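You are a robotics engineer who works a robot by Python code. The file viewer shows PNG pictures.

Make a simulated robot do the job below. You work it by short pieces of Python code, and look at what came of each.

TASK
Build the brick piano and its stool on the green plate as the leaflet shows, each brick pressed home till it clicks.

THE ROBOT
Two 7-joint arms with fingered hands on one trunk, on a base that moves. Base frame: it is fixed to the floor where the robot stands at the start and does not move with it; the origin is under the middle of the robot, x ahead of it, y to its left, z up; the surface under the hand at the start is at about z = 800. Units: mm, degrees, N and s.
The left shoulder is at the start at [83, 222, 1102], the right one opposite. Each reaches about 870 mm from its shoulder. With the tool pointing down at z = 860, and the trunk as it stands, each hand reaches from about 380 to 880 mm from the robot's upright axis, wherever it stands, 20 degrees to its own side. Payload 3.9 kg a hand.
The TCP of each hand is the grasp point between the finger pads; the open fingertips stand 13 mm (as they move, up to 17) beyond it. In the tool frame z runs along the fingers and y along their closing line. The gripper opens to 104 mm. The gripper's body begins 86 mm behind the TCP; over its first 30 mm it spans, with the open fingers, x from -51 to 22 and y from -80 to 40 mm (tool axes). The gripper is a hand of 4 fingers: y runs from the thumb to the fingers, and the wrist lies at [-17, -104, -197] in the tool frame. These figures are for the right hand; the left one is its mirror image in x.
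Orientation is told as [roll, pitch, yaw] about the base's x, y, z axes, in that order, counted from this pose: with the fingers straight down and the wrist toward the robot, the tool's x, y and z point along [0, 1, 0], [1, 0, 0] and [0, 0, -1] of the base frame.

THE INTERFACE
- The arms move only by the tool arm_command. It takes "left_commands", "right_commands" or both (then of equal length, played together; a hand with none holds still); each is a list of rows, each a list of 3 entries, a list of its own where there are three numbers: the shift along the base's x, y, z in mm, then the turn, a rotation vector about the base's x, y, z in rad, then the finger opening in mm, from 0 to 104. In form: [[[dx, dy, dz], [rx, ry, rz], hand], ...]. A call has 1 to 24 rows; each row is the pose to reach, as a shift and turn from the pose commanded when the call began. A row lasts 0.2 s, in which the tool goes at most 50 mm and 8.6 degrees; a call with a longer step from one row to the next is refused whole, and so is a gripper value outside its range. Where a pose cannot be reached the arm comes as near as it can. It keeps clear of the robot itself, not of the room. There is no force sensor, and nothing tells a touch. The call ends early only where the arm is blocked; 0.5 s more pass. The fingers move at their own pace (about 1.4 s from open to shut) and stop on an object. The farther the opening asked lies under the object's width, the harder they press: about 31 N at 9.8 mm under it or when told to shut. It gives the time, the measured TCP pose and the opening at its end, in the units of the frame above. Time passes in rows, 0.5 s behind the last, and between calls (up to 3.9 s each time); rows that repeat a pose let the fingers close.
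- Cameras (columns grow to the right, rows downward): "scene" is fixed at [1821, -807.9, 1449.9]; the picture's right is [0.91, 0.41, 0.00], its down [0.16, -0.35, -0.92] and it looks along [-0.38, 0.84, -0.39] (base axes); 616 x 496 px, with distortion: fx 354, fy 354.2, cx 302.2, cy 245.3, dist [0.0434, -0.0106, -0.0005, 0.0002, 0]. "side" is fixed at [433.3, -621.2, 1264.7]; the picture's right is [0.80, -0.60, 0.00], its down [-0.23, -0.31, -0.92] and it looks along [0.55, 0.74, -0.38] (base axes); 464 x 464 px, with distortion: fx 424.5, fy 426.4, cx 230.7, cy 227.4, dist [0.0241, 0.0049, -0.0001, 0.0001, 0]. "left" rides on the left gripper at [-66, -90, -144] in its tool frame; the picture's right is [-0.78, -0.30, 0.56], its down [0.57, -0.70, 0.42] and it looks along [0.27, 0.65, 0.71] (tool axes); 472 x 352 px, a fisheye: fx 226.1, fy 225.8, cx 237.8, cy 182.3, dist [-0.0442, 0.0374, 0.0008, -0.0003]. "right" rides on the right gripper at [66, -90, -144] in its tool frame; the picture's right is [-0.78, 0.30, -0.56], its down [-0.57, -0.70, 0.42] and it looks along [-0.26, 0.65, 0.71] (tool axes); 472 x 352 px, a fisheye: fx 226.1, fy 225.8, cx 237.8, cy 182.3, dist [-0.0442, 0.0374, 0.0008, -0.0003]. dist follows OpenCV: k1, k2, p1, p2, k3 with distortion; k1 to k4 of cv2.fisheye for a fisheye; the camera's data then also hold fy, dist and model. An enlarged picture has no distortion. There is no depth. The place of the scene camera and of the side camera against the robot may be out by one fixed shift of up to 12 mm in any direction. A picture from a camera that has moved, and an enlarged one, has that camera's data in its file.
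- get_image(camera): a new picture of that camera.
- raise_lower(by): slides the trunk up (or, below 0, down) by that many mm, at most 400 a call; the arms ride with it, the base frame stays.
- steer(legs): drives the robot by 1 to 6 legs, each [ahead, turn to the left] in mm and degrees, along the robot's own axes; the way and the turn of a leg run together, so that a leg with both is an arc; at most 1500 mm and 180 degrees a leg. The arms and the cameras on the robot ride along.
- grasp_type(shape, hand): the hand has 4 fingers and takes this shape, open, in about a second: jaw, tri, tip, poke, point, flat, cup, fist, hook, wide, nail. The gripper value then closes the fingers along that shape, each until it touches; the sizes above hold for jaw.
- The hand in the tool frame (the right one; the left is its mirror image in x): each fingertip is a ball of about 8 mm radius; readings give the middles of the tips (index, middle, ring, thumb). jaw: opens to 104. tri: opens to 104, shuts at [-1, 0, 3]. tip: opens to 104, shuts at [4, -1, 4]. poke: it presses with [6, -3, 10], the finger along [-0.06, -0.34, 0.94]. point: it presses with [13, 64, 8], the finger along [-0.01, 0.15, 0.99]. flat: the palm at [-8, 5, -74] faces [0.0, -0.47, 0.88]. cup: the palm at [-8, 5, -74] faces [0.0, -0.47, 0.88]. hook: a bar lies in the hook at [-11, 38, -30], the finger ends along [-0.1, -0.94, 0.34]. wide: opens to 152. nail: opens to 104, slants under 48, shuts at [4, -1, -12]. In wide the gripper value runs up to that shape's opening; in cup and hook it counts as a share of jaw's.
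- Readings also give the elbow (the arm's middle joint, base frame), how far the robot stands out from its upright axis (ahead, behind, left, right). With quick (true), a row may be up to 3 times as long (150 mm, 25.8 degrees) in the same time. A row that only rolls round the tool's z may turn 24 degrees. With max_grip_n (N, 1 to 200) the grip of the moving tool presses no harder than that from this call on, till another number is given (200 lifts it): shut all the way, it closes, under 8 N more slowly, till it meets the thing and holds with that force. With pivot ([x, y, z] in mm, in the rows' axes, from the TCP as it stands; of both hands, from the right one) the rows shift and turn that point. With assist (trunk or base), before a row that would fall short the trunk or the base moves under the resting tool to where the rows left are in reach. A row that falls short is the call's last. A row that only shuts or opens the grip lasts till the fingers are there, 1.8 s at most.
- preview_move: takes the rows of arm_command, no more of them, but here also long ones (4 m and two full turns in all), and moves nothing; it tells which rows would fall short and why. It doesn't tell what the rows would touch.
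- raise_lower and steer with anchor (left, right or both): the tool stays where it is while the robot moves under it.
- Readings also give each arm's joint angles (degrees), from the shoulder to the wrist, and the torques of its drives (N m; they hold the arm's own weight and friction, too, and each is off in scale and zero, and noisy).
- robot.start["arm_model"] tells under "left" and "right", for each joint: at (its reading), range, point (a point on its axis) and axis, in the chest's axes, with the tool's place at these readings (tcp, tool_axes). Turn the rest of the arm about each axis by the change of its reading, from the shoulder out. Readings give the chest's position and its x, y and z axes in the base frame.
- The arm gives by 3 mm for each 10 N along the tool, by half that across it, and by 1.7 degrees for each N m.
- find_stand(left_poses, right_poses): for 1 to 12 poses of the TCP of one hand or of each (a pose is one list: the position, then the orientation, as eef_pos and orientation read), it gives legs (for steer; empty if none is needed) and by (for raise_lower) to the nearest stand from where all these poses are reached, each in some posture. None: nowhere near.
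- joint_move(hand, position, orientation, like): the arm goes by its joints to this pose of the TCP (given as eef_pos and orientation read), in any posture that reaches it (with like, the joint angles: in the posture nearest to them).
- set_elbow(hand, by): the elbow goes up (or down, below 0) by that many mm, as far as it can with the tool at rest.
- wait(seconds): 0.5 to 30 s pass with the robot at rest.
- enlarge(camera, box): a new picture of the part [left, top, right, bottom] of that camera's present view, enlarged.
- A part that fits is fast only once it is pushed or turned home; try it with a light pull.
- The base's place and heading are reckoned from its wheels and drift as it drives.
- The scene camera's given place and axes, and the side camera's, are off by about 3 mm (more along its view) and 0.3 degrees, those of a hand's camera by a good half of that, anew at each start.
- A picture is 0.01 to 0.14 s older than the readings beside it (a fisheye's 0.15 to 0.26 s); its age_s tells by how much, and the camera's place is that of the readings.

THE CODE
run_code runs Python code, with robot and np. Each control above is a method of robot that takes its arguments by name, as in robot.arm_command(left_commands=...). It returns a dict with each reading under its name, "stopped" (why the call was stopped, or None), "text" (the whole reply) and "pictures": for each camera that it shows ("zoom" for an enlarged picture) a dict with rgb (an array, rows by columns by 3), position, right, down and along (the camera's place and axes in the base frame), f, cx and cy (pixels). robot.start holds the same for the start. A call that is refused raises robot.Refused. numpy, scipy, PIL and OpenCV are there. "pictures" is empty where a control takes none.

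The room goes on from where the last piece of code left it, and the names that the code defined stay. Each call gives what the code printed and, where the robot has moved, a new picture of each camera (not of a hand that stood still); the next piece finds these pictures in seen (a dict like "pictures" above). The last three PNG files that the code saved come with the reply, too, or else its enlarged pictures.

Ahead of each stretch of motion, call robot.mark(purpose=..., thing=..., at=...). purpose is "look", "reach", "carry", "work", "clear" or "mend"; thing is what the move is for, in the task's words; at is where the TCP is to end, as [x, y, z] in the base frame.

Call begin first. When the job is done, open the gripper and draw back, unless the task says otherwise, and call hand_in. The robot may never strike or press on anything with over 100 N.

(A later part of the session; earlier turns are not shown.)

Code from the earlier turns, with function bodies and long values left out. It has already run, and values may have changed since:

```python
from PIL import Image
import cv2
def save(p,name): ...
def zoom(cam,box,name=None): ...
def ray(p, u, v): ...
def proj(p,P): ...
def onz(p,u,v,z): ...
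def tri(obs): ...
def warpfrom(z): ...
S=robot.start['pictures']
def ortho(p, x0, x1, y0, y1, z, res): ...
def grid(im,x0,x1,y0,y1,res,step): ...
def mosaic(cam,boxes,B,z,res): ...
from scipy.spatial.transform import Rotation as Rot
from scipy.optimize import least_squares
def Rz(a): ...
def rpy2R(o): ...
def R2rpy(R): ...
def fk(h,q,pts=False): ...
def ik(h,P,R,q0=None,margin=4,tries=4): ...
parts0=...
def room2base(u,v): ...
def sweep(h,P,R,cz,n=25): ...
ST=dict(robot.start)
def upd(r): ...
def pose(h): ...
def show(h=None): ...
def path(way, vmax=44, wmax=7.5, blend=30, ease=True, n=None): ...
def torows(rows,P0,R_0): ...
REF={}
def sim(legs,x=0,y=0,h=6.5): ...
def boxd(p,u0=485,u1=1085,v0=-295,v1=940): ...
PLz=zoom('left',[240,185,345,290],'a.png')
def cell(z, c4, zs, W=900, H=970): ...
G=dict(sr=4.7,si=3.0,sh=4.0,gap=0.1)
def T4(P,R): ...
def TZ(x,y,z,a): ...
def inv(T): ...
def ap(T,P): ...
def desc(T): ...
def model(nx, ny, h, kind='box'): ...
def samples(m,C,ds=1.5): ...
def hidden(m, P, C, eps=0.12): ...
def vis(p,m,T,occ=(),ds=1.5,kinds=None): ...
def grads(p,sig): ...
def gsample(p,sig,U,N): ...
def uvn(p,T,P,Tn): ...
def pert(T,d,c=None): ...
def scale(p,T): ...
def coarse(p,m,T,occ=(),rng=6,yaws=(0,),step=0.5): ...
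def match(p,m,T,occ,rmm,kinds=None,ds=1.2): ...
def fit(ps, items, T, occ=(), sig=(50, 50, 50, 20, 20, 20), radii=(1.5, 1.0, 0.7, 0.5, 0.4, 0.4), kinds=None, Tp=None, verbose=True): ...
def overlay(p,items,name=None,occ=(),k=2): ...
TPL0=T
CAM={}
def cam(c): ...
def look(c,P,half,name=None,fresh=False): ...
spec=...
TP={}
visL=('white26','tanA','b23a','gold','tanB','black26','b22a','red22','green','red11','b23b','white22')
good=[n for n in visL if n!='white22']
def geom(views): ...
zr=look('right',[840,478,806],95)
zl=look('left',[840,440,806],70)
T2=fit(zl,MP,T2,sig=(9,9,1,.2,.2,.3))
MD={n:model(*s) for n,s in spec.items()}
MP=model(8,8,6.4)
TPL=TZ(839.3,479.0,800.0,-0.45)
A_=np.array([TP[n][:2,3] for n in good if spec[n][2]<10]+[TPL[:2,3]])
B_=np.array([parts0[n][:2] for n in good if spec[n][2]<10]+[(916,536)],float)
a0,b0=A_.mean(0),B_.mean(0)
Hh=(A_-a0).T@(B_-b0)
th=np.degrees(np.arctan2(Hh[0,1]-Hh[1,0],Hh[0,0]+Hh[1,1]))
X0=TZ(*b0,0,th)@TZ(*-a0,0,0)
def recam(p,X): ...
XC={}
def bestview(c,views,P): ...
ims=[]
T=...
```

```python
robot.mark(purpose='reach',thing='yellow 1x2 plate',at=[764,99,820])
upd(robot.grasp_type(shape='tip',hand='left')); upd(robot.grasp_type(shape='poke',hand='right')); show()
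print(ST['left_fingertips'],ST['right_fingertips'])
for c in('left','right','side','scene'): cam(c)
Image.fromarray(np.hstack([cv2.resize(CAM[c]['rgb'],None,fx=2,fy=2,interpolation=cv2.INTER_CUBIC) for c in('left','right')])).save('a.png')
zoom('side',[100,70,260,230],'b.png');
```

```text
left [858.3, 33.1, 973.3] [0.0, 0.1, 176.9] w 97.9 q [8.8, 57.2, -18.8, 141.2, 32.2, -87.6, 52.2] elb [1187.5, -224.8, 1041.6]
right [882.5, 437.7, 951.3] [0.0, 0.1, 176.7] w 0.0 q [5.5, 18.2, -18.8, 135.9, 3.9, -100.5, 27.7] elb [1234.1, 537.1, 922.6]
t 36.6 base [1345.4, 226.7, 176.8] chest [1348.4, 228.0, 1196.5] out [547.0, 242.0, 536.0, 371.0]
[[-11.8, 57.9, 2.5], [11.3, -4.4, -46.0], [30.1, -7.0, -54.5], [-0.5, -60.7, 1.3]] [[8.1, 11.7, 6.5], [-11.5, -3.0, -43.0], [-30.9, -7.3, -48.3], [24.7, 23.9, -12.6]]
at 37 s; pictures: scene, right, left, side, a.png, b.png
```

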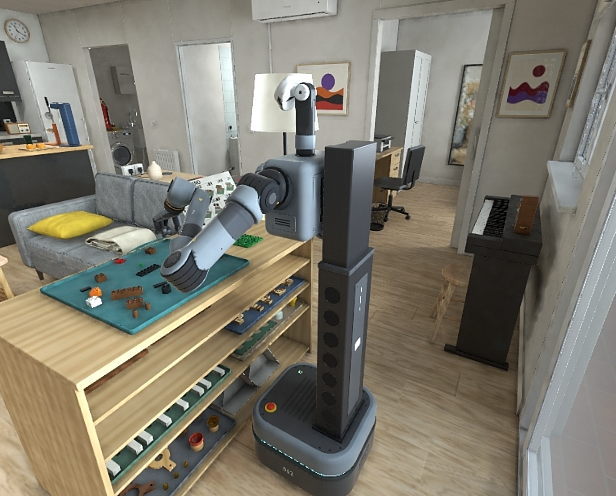

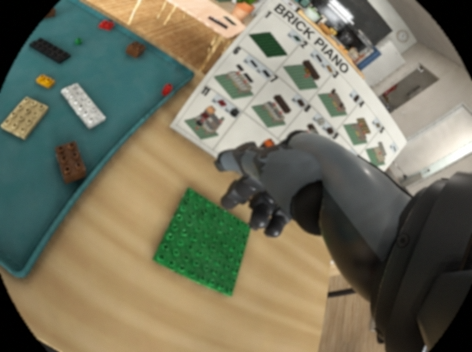

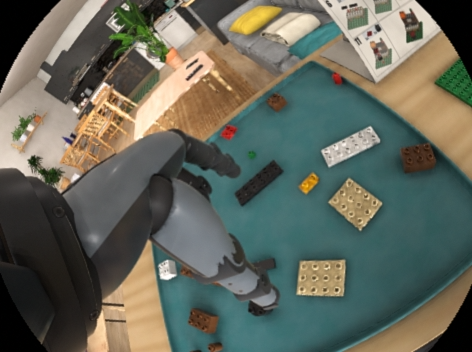

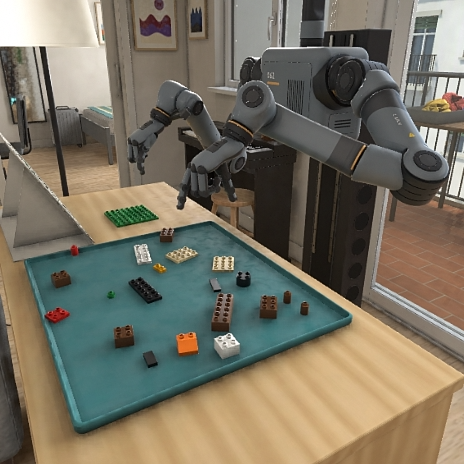

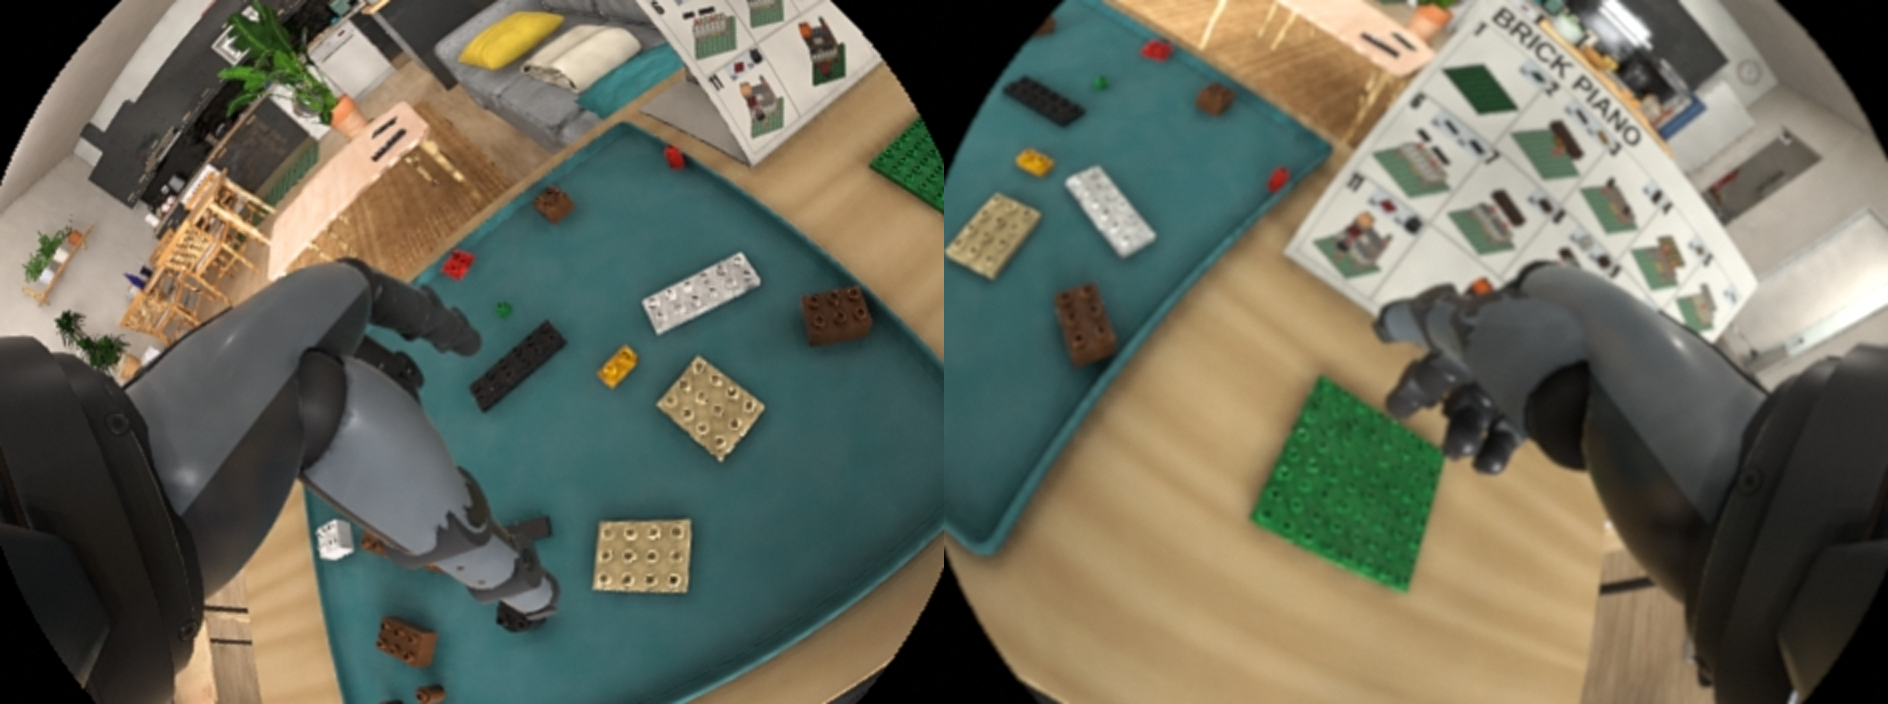

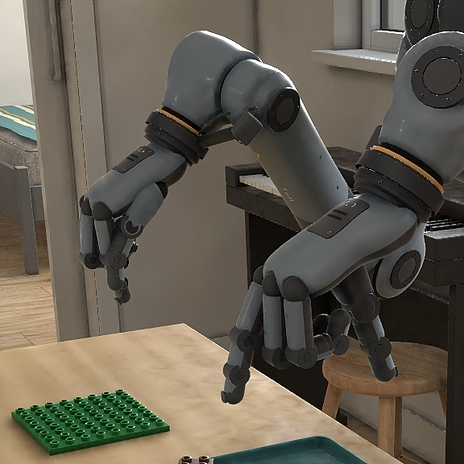

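```python
CMD={h:list(pose(h))+[104.] for h in('left','right')}
LOG=[];TIPS=[]
def RY(a): return rpy2R([0,0,a])
def run(L=None,R=None,**kw):
    # L,R: lists of rows (P,R,w), absolute; pads the shorter
    n=max(len(L or []),len(R or [])); out=None
    rows={h:(x+[x[-1]]*(n-len(x))) for h,x in(('left',L),('right',R)) if x}
    for i in range(0,n,24):
        a={h+'_commands':torows(x[i:i+24],CMD[h][0],CMD[h][1]) for h,x in rows.items()}
        out=upd(robot.arm_command(**a,**kw))
        for h,x in rows.items():
            P,R_,w=x[i:i+24][-1]; CMD[h]=[np.array(P,float),R_,w]
            if out.get('stopped'): CMD[h]=list(pose(h))+[w]
            Pm,Rm=pose(h); e=np.degrees(Rot.from_matrix(Rm@R_.T).as_rotvec())
            print(h,'meas',Pm,'-cmd',(Pm-P).round(1),e.round(1),'w',round(w,1),ST[h+'_width'],'tips',ST[h+'_fingertips'][0],ST[h+'_fingertips'][3],'t',ST['time'])
            LOG.append((h,np.array(P),R_,w,Pm,Rm,dict(ST)))
        if out.get('stopped'): print(out['text']); break
    CAM.pop('left',None);CAM.pop('right',None)
    return out
def way(h,*pts,**kw): return path([tuple(CMD[h])]+[(np.array(p[0],float),p[1],p[2]) for p in pts],**kw)
def prev(L=None,R=None):
    a={h+'_commands':torows(x,CMD[h][0],CMD[h][1]) for h,x in(('left',L),('right',R)) if x}
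    print(robot.preview_move(**a)['text'])
PARK=(np.array([835,700,865.]),RY(222),104)
L=way('left',((764,102,845),RY(188.6-12),32),n=9); R=way('right',PARK,n=9)
prev(L,R); run(L,R); show()
print(ST['left_fingertips'],ST['right_fingertips'])
```

```text
every row is in reach
left fingertips at the last pose, as now bent (base frame): [[707.0, 117.0, 842.0], [768.0, 90.0, 891.0], [770.0, 71.0, 899.0], [824.0, 98.0, 844.0]]
right fingertips at the last pose, as now bent (base frame): [[831.0, 686.0, 860.0], [830.0, 710.0, 909.0], [820.0, 727.0, 915.0], [834.0, 665.0, 878.0]]
left meas [762.4 102.7 845.9] -cmd [-1.6  0.7  0.9] [-0.  -0.2  0.3] w 32.0 31.9 tips [-8.8, 19.8, 3.3] [0.1, -26.0, 2.9] t 38.9
right meas [834.8 699.  866.9] -cmd [-0.2 -1.   1.9] [-0.2  0.2  0.3] w 104.0 0.0 tips [4.9, -15.4, -5.2] [16.4, 15.8, -42.8] t 38.9
left [762.4, 102.7, 845.9] [0.0, 0.2, 176.9] w 31.9 q [22.5, 40.8, -41.2, 110.2, 16.5, -73.3, 53.7] elb [1127.3, -146.7, 994.1]
right [834.8, 699.0, 866.9] [0.0, -0.3, -137.7] w 0.0 q [11.1, 40.0, 15.0, 91.2, 66.7, -87.0, -48.7] elb [1219.9, 649.3, 990.7]
t 38.9 base [1345.4, 226.7, 176.8] chest [1348.4, 228.1, 1196.5] out [626.0, 242.0, 466.0, 580.0]
[[-8.8, 19.8, 3.3], [11.1, -3.8, -45.4], [30.1, -7.0, -54.5], [0.1, -26.0, 2.9]] [[4.9, -15.4, -5.2], [-11.7, -2.5, -46.2], [-30.0, -7.4, -54.2], [16.4, 15.8, -42.8]]
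at 39 s; pictures: scene, right, left, side
```

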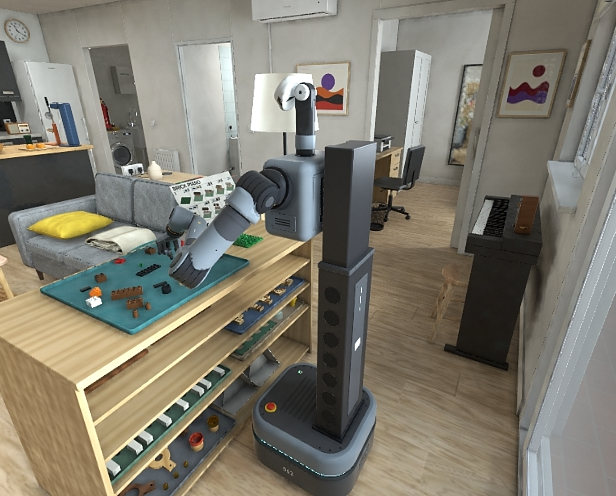

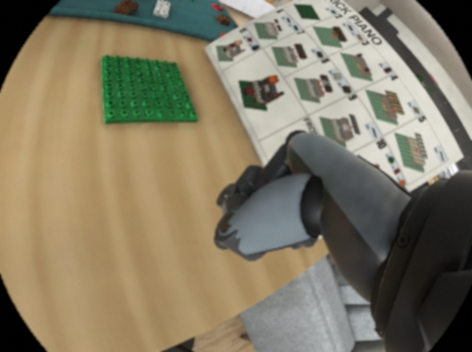

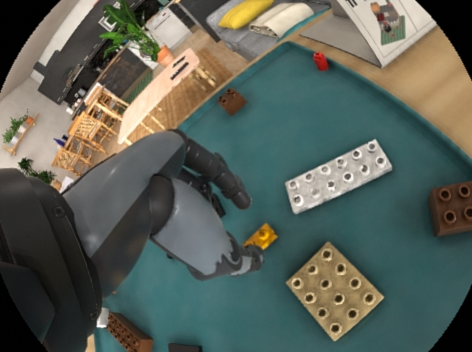

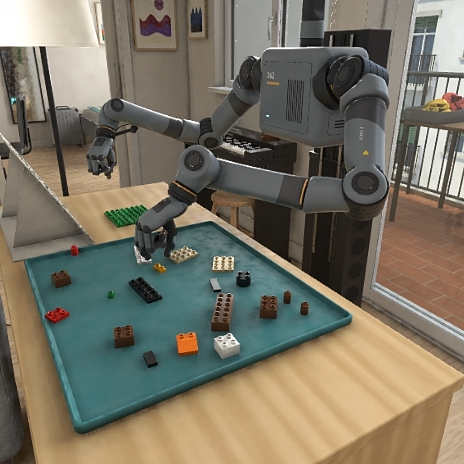

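```python
def lookf(c,P,half,name=None):
    X=XC[c]; p=S[c]; CAM[c]=p
    z=look(c,ap(X,P),half,name); return recam(z,X)
def tips(h):
    P,R=pose(h); return P+np.array(ST[h+'_fingertips'])@R.T
def drawballs(p,Ps,r=8,k=2,im=None):
    if im is None: im=cv2.resize(np.asarray(p['rgb']).astype(np.uint8),None,fx=k,fy=k,interpolation=cv2.INTER_CUBIC)
    for P in Ps:
        d=P-p['position']; d/=np.linalg.norm(d); a=np.cross(d,p['down']); a/=np.linalg.norm(a); b=np.cross(d,a)
        uv=proj(p,[P+r*(np.cos(t)*a+np.sin(t)*b) for t in np.arange(40)*np.pi/20])
        cv2.polylines(im,[(((uv+.5)*k-.5)*8).astype(np.int32)],True,(255,60,60),1,cv2.LINE_AA,3)
    return im
a=lookf('side',pose('right')[0]+[0,0,30],90); b=lookf('side',pose('left')[0]+[0,0,0],60)
c=look('left',pose('left')[0]+[0,0,-10],50)
Image.fromarray(np.hstack([drawballs(a,tips('right')),drawballs(b,tips('left'))])).save('a.png')
Image.fromarray(drawballs(c,tips('left')[[0,3]],im=overlay(c,[(MD['gold'],TP['gold'])]))).save('b.png')
```

```text
at 39 s; pictures: a.png, b.png
```

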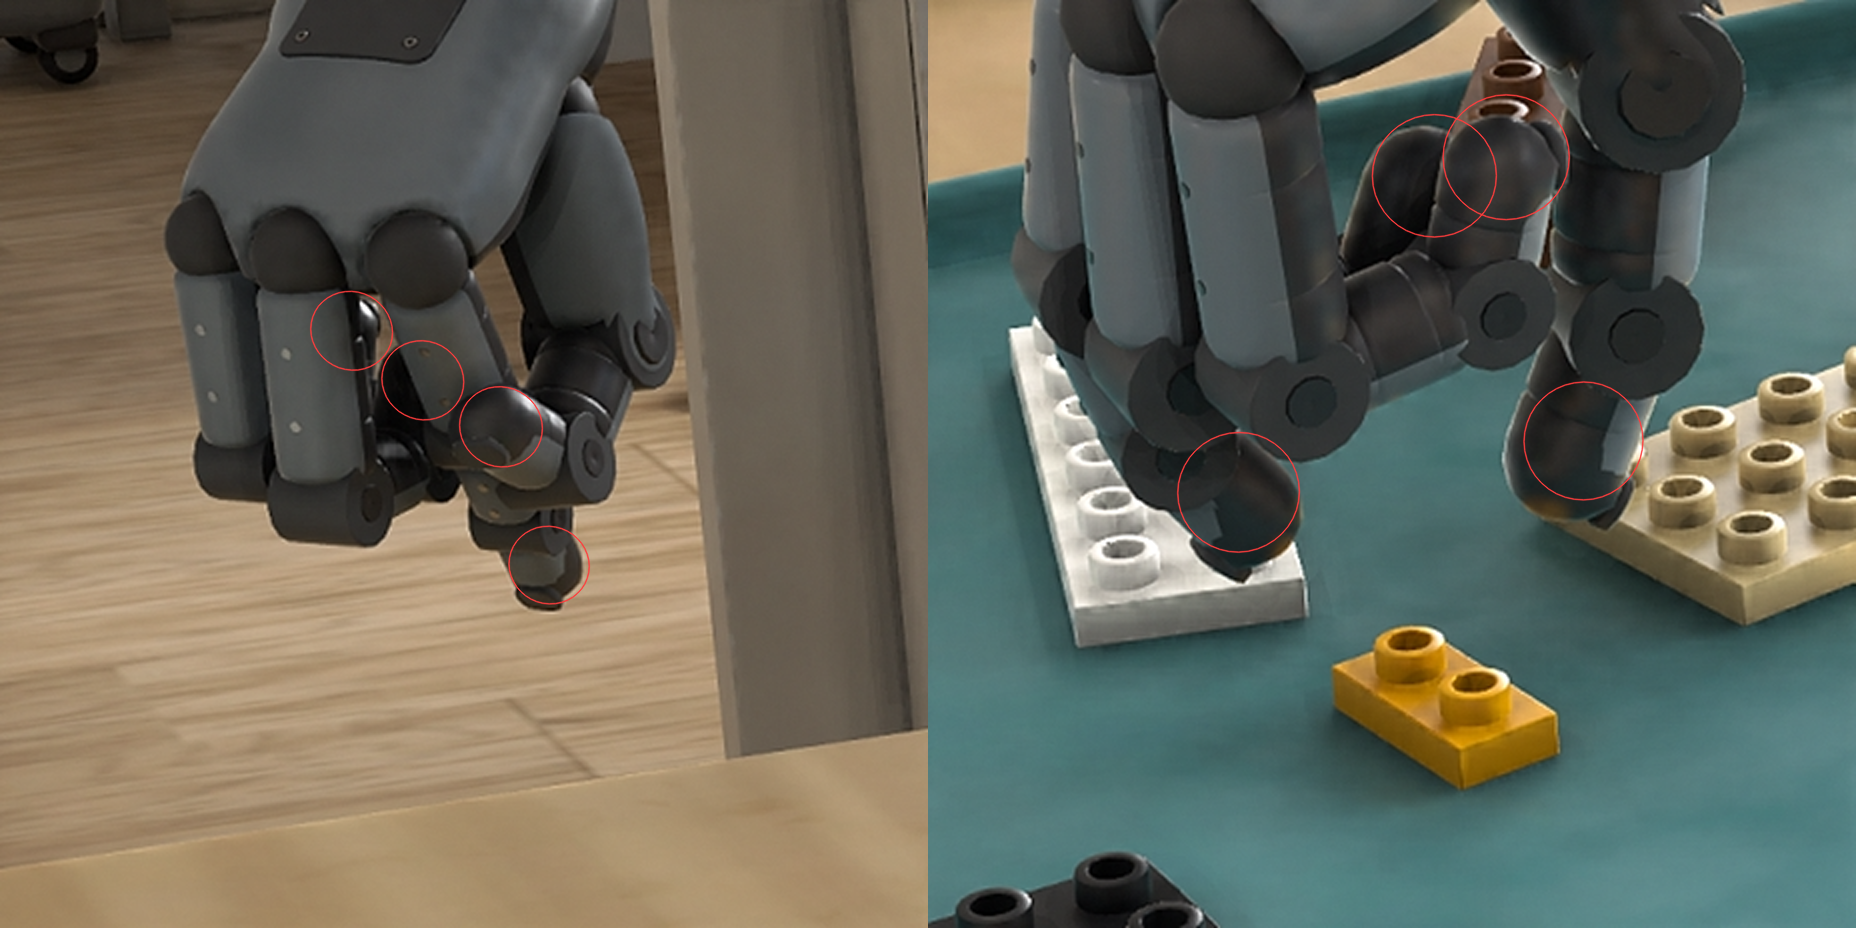

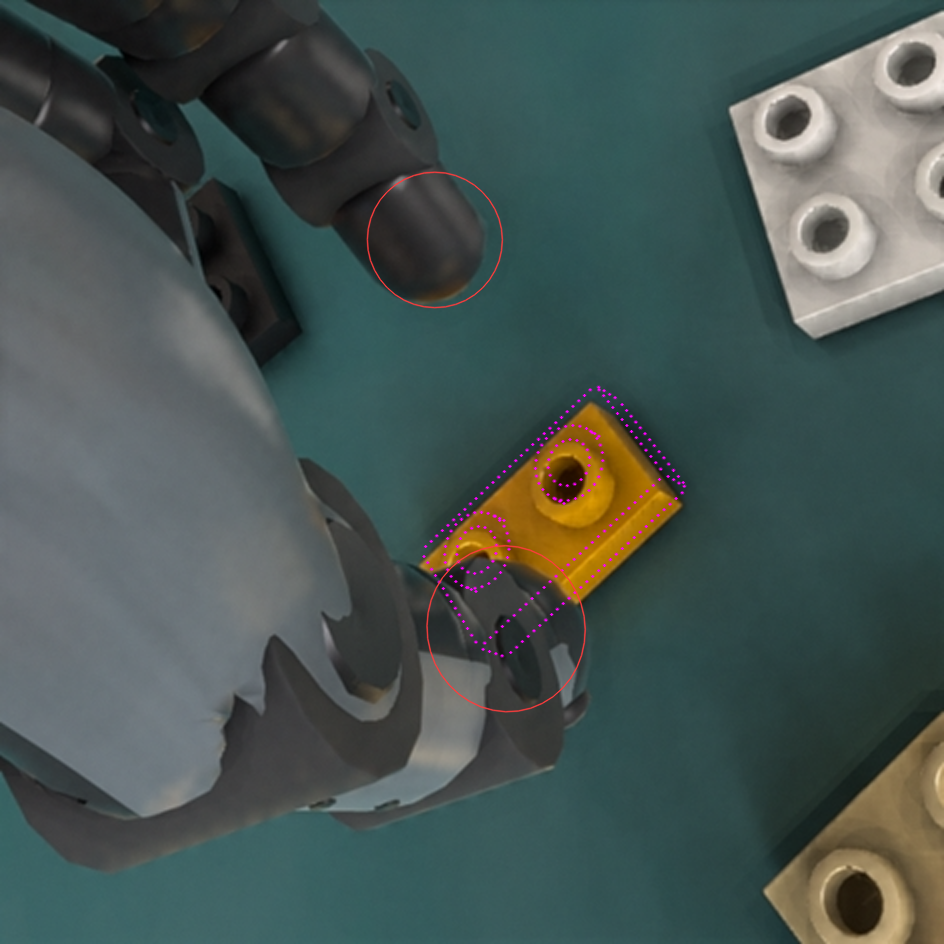

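```python
def Tcam(p):
    R=np.array([p['right'],p['down'],p['along']],float).T; U,_,V=np.linalg.svd(R); return T4(p['position'],U@V)
MNT={}
for h in('left','right'):
    Ms=[inv(T4(np.array(robot.start[h+'_eef_pos']),rpy2R(robot.start[h+'_orientation'])))@Tcam(S[h])]
    r=robot.get_image(camera=h); print([k for k in r.keys()])
    Ms.append(inv(T4(*pose(h)))@Tcam(r['pictures'][h]))
    for M in Ms: print(h,M[:3].round(4).tolist())
for n in('white26','tanA','gold'):
    z=look('left',TP[n][:3,3]+[0,0,6],max(spec[n][:2])*8+14)
    T=coarse(z,MD[n],TP[n],rng=4,yaws=(0,)); T=fit(z,MD[n],T,sig=(50,50,5,2,2,20)); print(n,desc(TP[n]),desc(T)); REF[n+'2']=z
```

```text
['stopped', 'text', 'taken', 'pictures']
left [[-0.7764, 0.572, 0.2647, -67.6575], [-0.2958, -0.7016, 0.6483, -90.1821], [0.5565, 0.425, 0.7139, -142.8]]
left [[-0.7756, 0.5731, 0.2645, -64.2292], [-0.2948, -0.6994, 0.6511, -91.7594], [0.5582, 0.427, 0.7114, -142.8806]]
['stopped', 'text', 'taken', 'pictures']
right [[-0.7762, -0.573, -0.2629, 66.3323], [0.2979, -0.7009, 0.6481, -90.633], [-0.5556, 0.4247, 0.7148, -144.316]]
right [[-0.7777, -0.5712, -0.2626, 65.6542], [0.2959, -0.7011, 0.6488, -90.127], [-0.5547, 0.4269, 0.7142, -143.0739]]
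  fit n 756/808 med|r| 0.33 px sd [0.12 0.06 0.2  0.28 0.34 0.16]
white26 [759.62 190.56 806.89   0.12   0.13 -15.56] [761.68 189.21 808.29  -0.23   0.72 -15.35]
  fit n 706/754 med|r| 0.19 px sd [0.05 0.06 0.18 0.35 0.36 0.08]
tanA [838.64 134.72 806.76   0.05   0.34  11.73] [840.67 133.54 808.37   0.01   0.53  11.68]
  fit n 157/206 med|r| 0.31 px sd [0.32 0.19 0.56 0.51 0.55 0.34]
gold [764.32  98.8  806.49   0.04  -0.03   8.59] [766.02  97.29 806.68   0.1   -0.61   8.88]
at 39 s; pictures: 130_zoom.png, 131_zoom.png, 132_zoom.png
```

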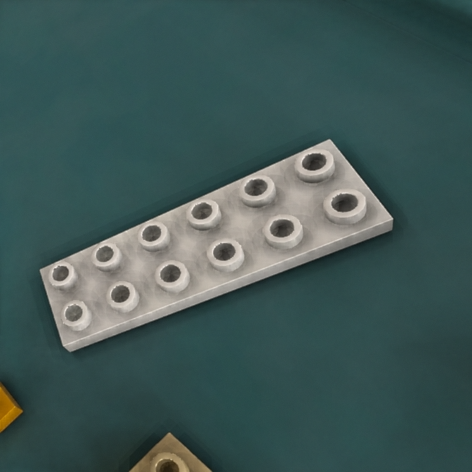

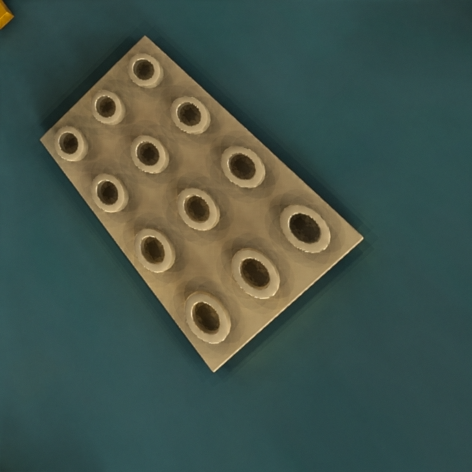

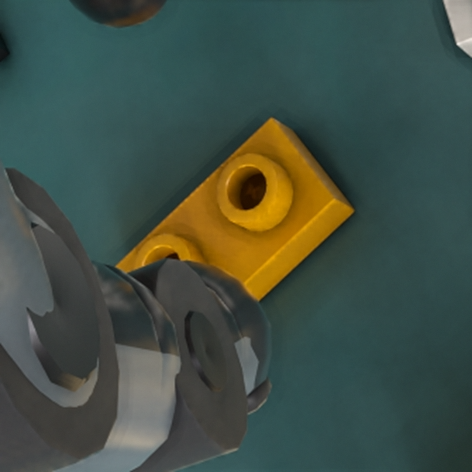

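```python
def nomount(h):
    s=-1 if h=='left' else 1
    M=np.array([[-0.7765,-0.5725*s,-0.2635*s],[0.2962*s,-0.7008,0.649],[-0.556*s,0.426,0.7136]]); U,_,V=np.linalg.svd(M)
    return T4([66*s,-90,-144],U@V)
MNT={h:nomount(h) for h in('left','right')}
def tool(h,p=None): return Tcam(p if p is not None else (CAM.get(h) or cam(h)))@inv(MNT[h])
def cmdT(h): return T4(CMD[h][0],CMD[h][1])
def dT(A,B): return np.r_[A[:3,3]-B[:3,3],np.degrees(Rot.from_matrix(A[:3,:3]@B[:3,:3].T).as_rotvec())].round(2)
for h in('left','right'): print(h,'cam-implied minus cmd',dT(tool(h),cmdT(h)))
grp=[(MD[n],TP[n]) for n in('white26','tanA','gold')]
C0=TZ(790,140,807,0); items=[(m,inv(C0)@T) for m,T in grp]
zsL=[REF[n+'2'] for n in('white26','tanA','gold')]
TL=fit(zsL,items,TZ(1.9,-1.3,1,0)@C0); print(dT(TL,C0))
zS=lookf('side',[770,110,825],75); 
TSd=fit(zS,items,C0,sig=(9,9,.1,.02,.02,.02)); print(dT(TSd,C0))
zSr=recam(zS,TSd@inv(TL))   # side camera in the left camera's present frame
zL=look('left',tips('left')[[0,3]].mean(0),38)
def ballfit(views,P,r,fixr=False):
    for rng in(2.5,1.5,1,.7):
        obs=[]
        for p,a0,a1 in views:
            c=proj(p,P)[0]; d=P-p['position']; D=np.linalg.norm(d); d=d/D; a=np.array(p['right'])-d*(d@p['right']); a/=np.linalg.norm(a); b=np.cross(d,a)
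            t=np.radians(np.linspace(a0,a1,40)); dirs=np.cos(t)[:,None]*a+np.sin(t)[:,None]*b
            uv=proj(p,P+r*dirs); N=uv-c; N/=np.linalg.norm(N,axis=1)[:,None]; sc=p['f']/D; s=np.arange(-rng*sc,rng*sc,.25)
            n,tt=gsample(p,1.0,uv[:,None]+N[:,None]*s[None,:,None],N); k=(n*np.exp(-.5*(s/(rng*sc))**2)).argmax(1); e=uv+N*s[k][:,None]
            obs+=[(np.array(p['position']),ray(p,*x)) for x in e]
        O=np.array([o[0] for o in obs]);Dd=np.array([o[1] for o in obs])
        o=least_squares(lambda x:np.r_[np.linalg.norm(np.cross(x[:3]-O,Dd),axis=1)-x[3],(x[3]-r)*(30 if fixr else .3),(x[:3]-P)*.05],np.r_[P,r],loss='cauchy',f_scale=.15); P,r=o.x[:3],o.x[3]
    return P,r
Tt=tool('left'); tp=ap(Tt,np.array(ST['left_fingertips']))
Pi,ri=ballfit([(zL,-30,135),(zSr,-30,60),(zSr,140,175)],tp[0]+[0,0,0],7.2)
Pt,rt_=ballfit([(zL,-60,10),(zSr,75,190)],tp[3],8.0)
print('index',ap(inv(Tt),Pi).round(2),round(ri,2),ST['left_fingertips'][0]);print('thumb',ap(inv(Tt),Pt).round(2),round(rt_,2),ST['left_fingertips'][3])
print('tray z in this frame',ap(TL@inv(C0),[764,99,806.5]),Pi,Pt)
Image.fromarray(np.hstack([drawballs(zL,[Pt],rt_,im=drawballs(zL,[Pi],ri))[:928,:928],drawballs(zSr,[Pt],rt_,im=drawballs(zSr,[Pi],ri,im=overlay(zSr,[(m,TL@T) for m,T in items])))])).save('a.png')
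```

```text
left cam-implied minus cmd [-0.36 -1.36  0.14 -0.09 -0.03  0.29]
right cam-implied minus cmd [-0.16 -0.78  0.84 -0.27  0.15  0.27]
  fit n 1711/1872 med|r| 0.33 px sd [0.03 0.02 0.08 0.06 0.12 0.02]
[ 2.07 -1.25  1.23  0.04 -0.2   0.06]
  fit n 1106/1671 med|r| 0.56 px sd [0.09 0.2  0.1  0.02 0.02 0.02]
[ 0.08 -0.14  0.03 -0.   -0.    0.01]
index [-7.42 19.9   3.33] 7.75 [-8.8, 19.8, 3.3]
thumb [ -0.18 -23.94   3.15] 7.87 [0.1, -26.0, 2.9]
tray z in this frame [766.11678666  97.72913246 807.61216094] [744.17695226 109.12092136 841.78394617] [787.55765116  99.51649817 842.00510706]
at 39 s; pictures: a.png
```

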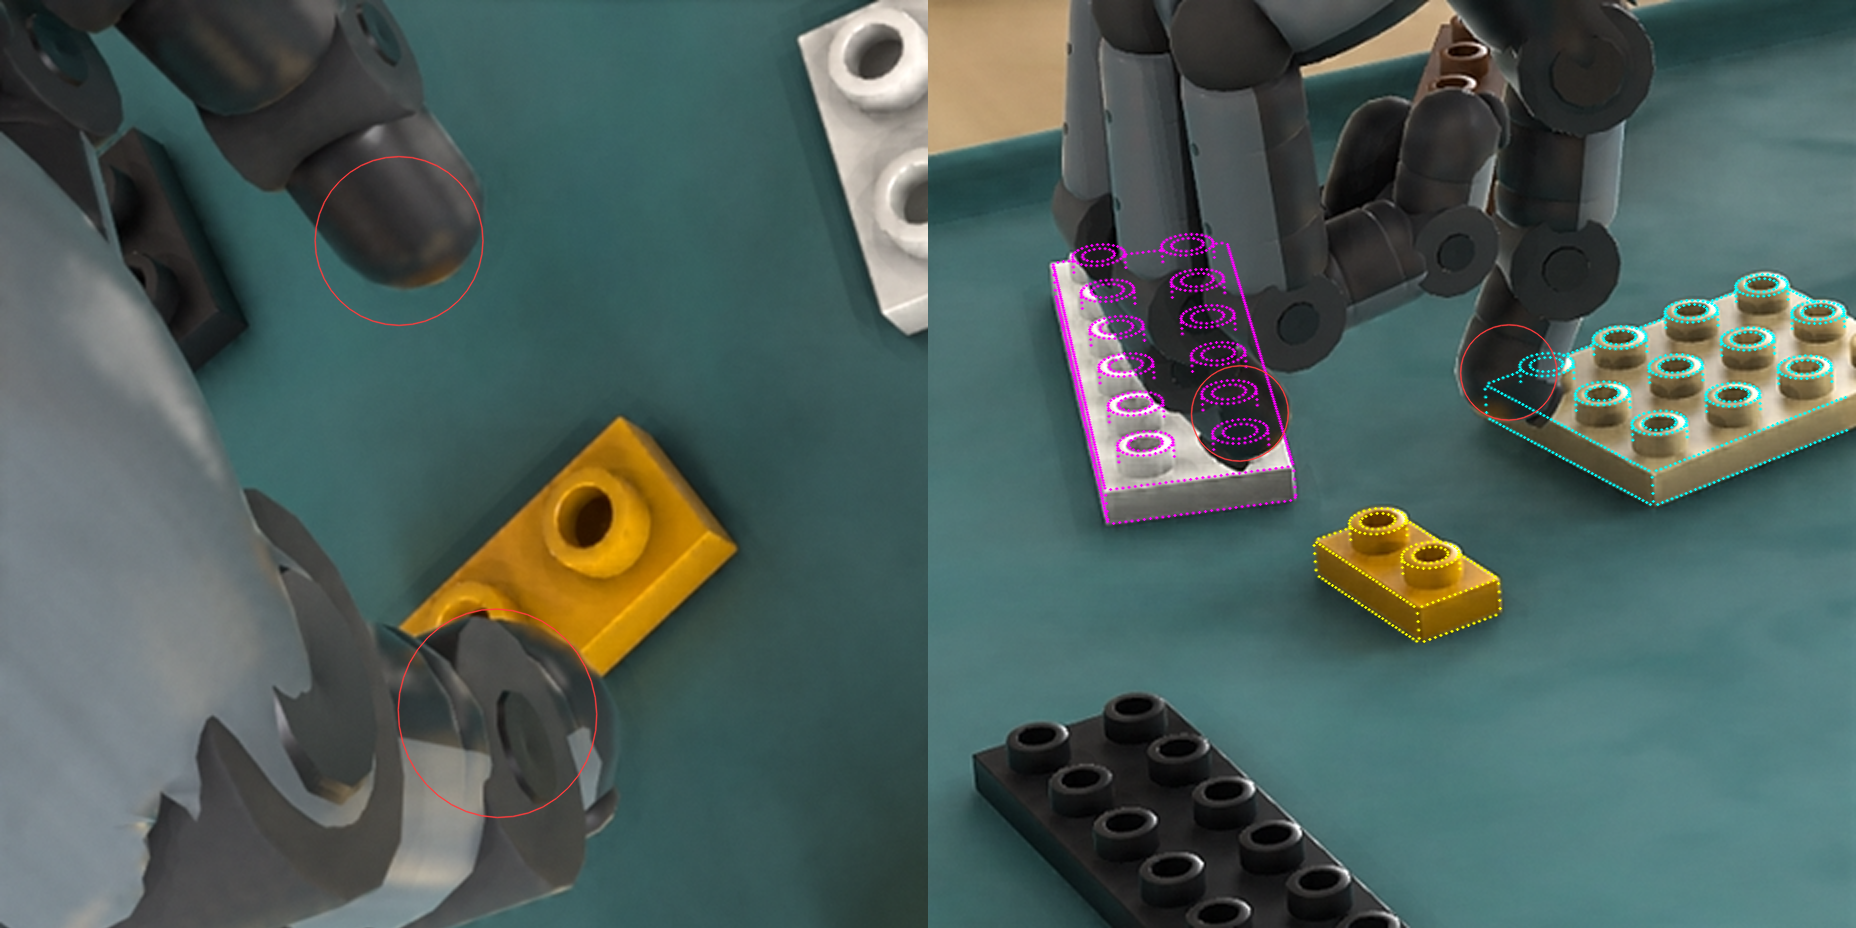

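```python
def ballpts(obs,P,r):
    O=np.array([p['position'] for p,pts in obs for x in pts]); Dd=np.array([ray(p,(x[0]+.5)/2-.5,(x[1]+.5)/2-.5) for p,pts in obs for x in pts])
    o=least_squares(lambda x:np.r_[np.linalg.norm(np.cross(x[:3]-O,Dd),axis=1)-x[3],(x[3]-r)*.3],np.r_[P,r]); print(o.fun.round(2)); return o.x[:3],o.x[3]
sh=lambda l:[(a-928,b) for a,b in l]
Pi,ri=ballpts([(zL,[(483,200),(479,237),(462,267),(420,288),(385,285),(350,267)]),(zSr,sh([(1287,412),(1281,438),(1264,456),(1272,378)]))],tp[0],7.5)
Pt,rt_=ballpts([(zL,[(555,640),(590,666),(611,700),(618,745)]),(zSr,sh([(1456,372),(1463,400),(1482,419),(1505,425)]))],tp[3],8)
print('index',ap(inv(Tt),Pi).round(2),round(ri,2),ST['left_fingertips'][0]);print('thumb',ap(inv(Tt),Pt).round(2),round(rt_,2),ST['left_fingertips'][3])
a=zoom('left',[215,175,265,225]); b=lookf('side',(Pi+Pt)/2,36); b=recam(b,TSd@inv(TL))
Image.fromarray(np.hstack([drawballs(zL,[Pt],rt_,im=drawballs(zL,[Pi],ri))[:928,:928],drawballs(b,[Pt],rt_,im=drawballs(b,[Pi],ri))])).save('a.png')
```

```text
[ 0.39 -0.62 -1.25 -1.78 -1.59 -0.53  1.24  1.51  1.63  0.96 -0.16]
[-0.88 -0.16  0.29  0.45  0.36  0.44  0.17 -0.5   0.55]
index [-8.66 20.08  3.66] 6.95 [-8.8, 19.8, 3.3]
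thumb [  1.02 -25.26   2.68] 9.82 [0.1, -26.0, 2.9]
at 39 s; pictures: a.png
```

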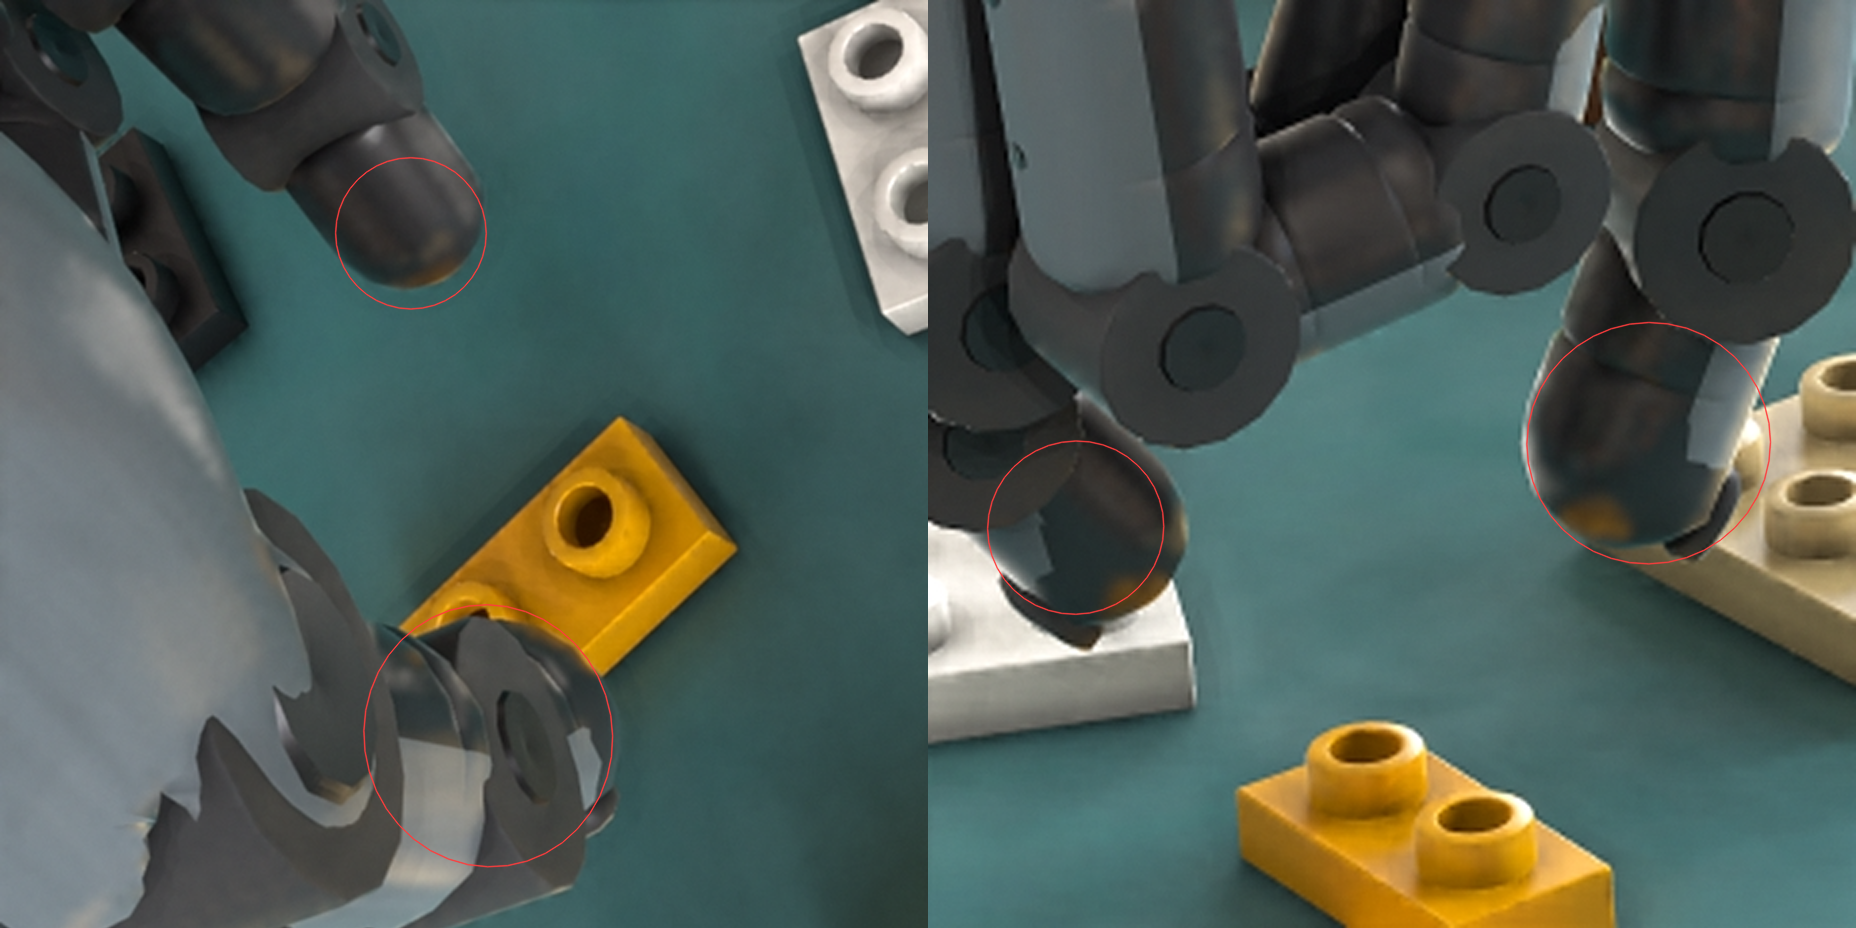

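```python
r=robot.get_image(camera='left'); print(r['text'],r['taken'],r['pictures']['left']['age_s'],zL['age_s'],b['age_s'])
upd(robot.wait(seconds=0.5)); show(); print(ST['left_fingertips'],ST['right_fingertips'])
cam('left'); print(dT(tool('left'),cmdT('left')))
zL2=look('left',tips('left')[[0,3]].mean(0),38); b=recam(lookf('side',(Pi+Pt)/2,36),TSd@inv(TL))
tp=ap(tool('left'),np.array(ST['left_fingertips']))
Image.fromarray(np.hstack([drawballs(zL2,tp[[0,3]])[:928,:928],drawballs(b,tp[[0,3]])])).save('a.png')
```

```text
taken  0.201 0.201 0.061
left [762.5, 102.5, 846.1] [0.0, 0.1, 176.9] w 32.7 q [22.5, 40.9, -41.1, 110.3, 16.5, -73.3, 53.7] elb [1123.9, -149.5, 995.3]
right [834.9, 698.8, 866.7] [0.1, -0.3, -137.8] w 0.0 q [11.0, 40.0, 15.0, 91.3, 66.6, -87.0, -48.6] elb [1219.9, 649.3, 990.7]
t 39.4 base [1345.4, 226.7, 176.8] chest [1348.4, 228.2, 1196.5] out [628.0, 242.0, 466.0, 580.0]
[[-8.9, 23.0, 3.6], [11.1, -3.8, -45.4], [30.1, -7.0, -54.5], [0.4, -25.2, 2.5]] [[4.9, -15.4, -5.2], [-11.7, -2.5, -46.2], [-30.0, -7.4, -54.2], [16.4, 15.8, -42.8]]
[-0.33 -1.55  0.28 -0.08  0.    0.31]
at 39 s; pictures: scene, side, a.png
```

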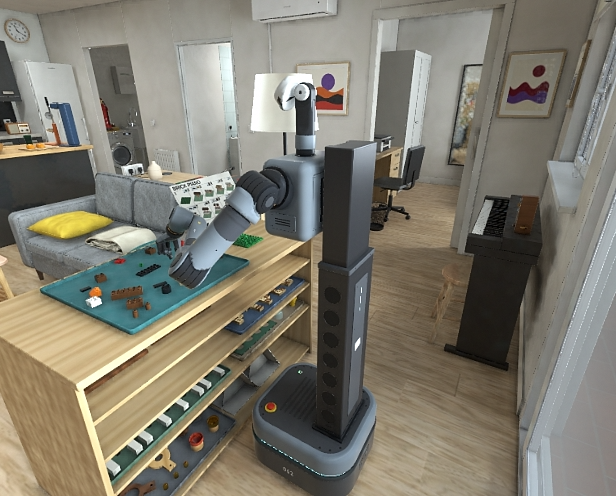

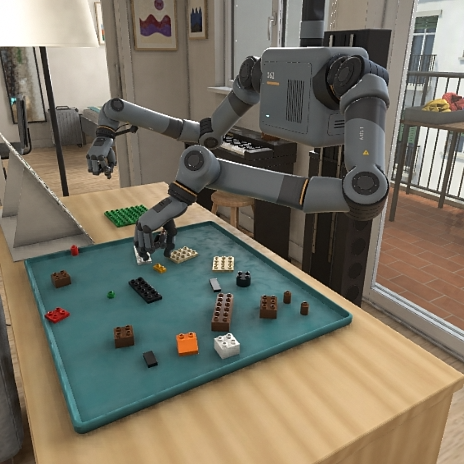

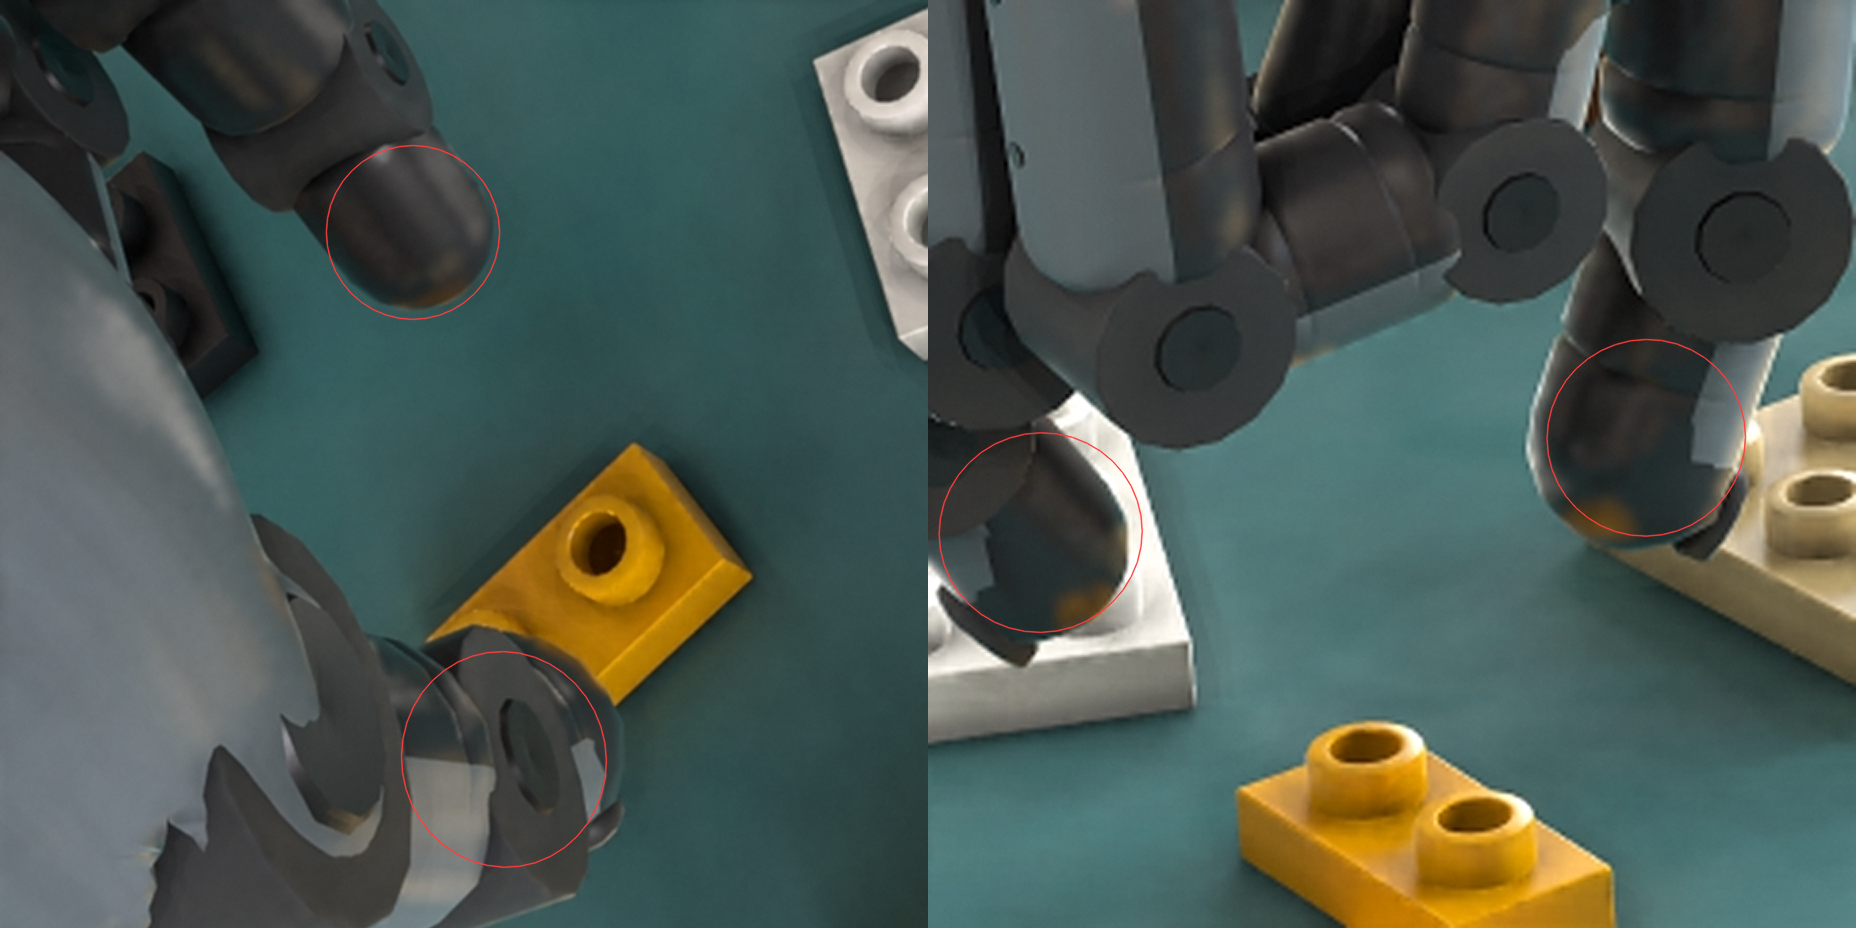

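```python
zsL=[look('left',TP[n][:3,3]+[0,0,6],max(spec[n][:2])*8+14) for n in('white26','tanA','gold')]
TL=fit(zsL,items,TL); print(dT(TL,C0)); Tg=TL@inv(C0)@TP['gold']; print(desc(Tg))
def pinch(w):
    # index and thumb middles (tool x,y,z) of the left hand at opening w
    i=np.array([np.interp(w,[0,32.7,98],v) for v in([-7,-8.9,-11.8],[7.5,23.0,57.9],[4,3.6,2.5])]); t=np.array([np.interp(w,[0,32.7,98],v) for v in([0,0.3,-0.5],[-9,-25.2,-60.7],[3,2.5,1.3])])
    return i,t
def graspT(Tp,w,ang,ztcp,off=(0,0)):
    # tool pose: the pinch line (thumb->index) along heading ang, its middle over Tp's origin + off
    i,t=pinch(w); d=i-t; yaw=ang+np.degrees(np.arctan2(-d[0],d[1])); R=RY(yaw); c=ap(Tp,[off[0],off[1],0])
    P=c-R@((i+t)/2+[0,0,0]); P[2]=ztcp; return T4(P,R)
def yawof(T): return np.degrees(np.arctan2(T[1,0],T[0,0]))
def tocmd(h,Tw):
    # wanted camera-implied pose -> pose to command, by the present difference
    Tt=tool(h); return T4(Tw[:3,3]-Tt[:3,3]+CMD[h][0],Tw[:3,:3]@Tt[:3,:3].T@CMD[h][1])
Tw=graspT(Tg,16,yawof(Tg)+180,819.4); Tc=tocmd('left',Tw); print(Tc[:3,3],R2rpy(Tc[:3,:3]))
def hold(rows,n=2): return rows+[rows[-1]]*n
L=way('left',(Tc[:3,3]+[0,0,12],Tc[:3,:3],32),(Tc[:3,3],Tc[:3,:3],32),blend=5,vmax=12,wmax=8)
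print(len(L)); run(hold(L)); print(dT(tool('left'),Tw),ST['left_joint torques'])
def peek(P,half=36,items=(),name='a.png'):
    a=look('left',P,half); b=lookf('side',P,half+4)
    Image.fromarray(np.hstack([overlay(a,items)[:928,:928],overlay(b,[])])).save(name); return a,b
a,b=peek(Tg[:3,3]+[0,0,8],items=[(MD['gold'],Tg)])
```

```text
fit n 1695/1861 med|r| 0.32 px sd [0.03 0.02 0.08 0.06 0.11 0.02]
[ 2.25 -1.2   1.56  0.01 -0.26  0.08]
[766.64  97.56 807.91   0.01  -0.3    8.67]
[767.62503678  95.16774652 819.11568286] [  -0.07521475   -0.00197879 -157.48454727]
6
left meas [767.2  94.5 820.7] -cmd [-0.4 -0.7  1.6] [-0.   0.1 -0. ] w 32.0 33.2 tips [-8.9, 23.0, 3.6] [0.4, -25.2, 2.5] t 41.1
[ 2.25 -0.6   1.42 -0.04 -0.04 -0.07] [10.32, 1.43, 5.36, 5.81, -0.76, 0.16, -0.02]
at 41 s; pictures: scene, left, side, a.png
```

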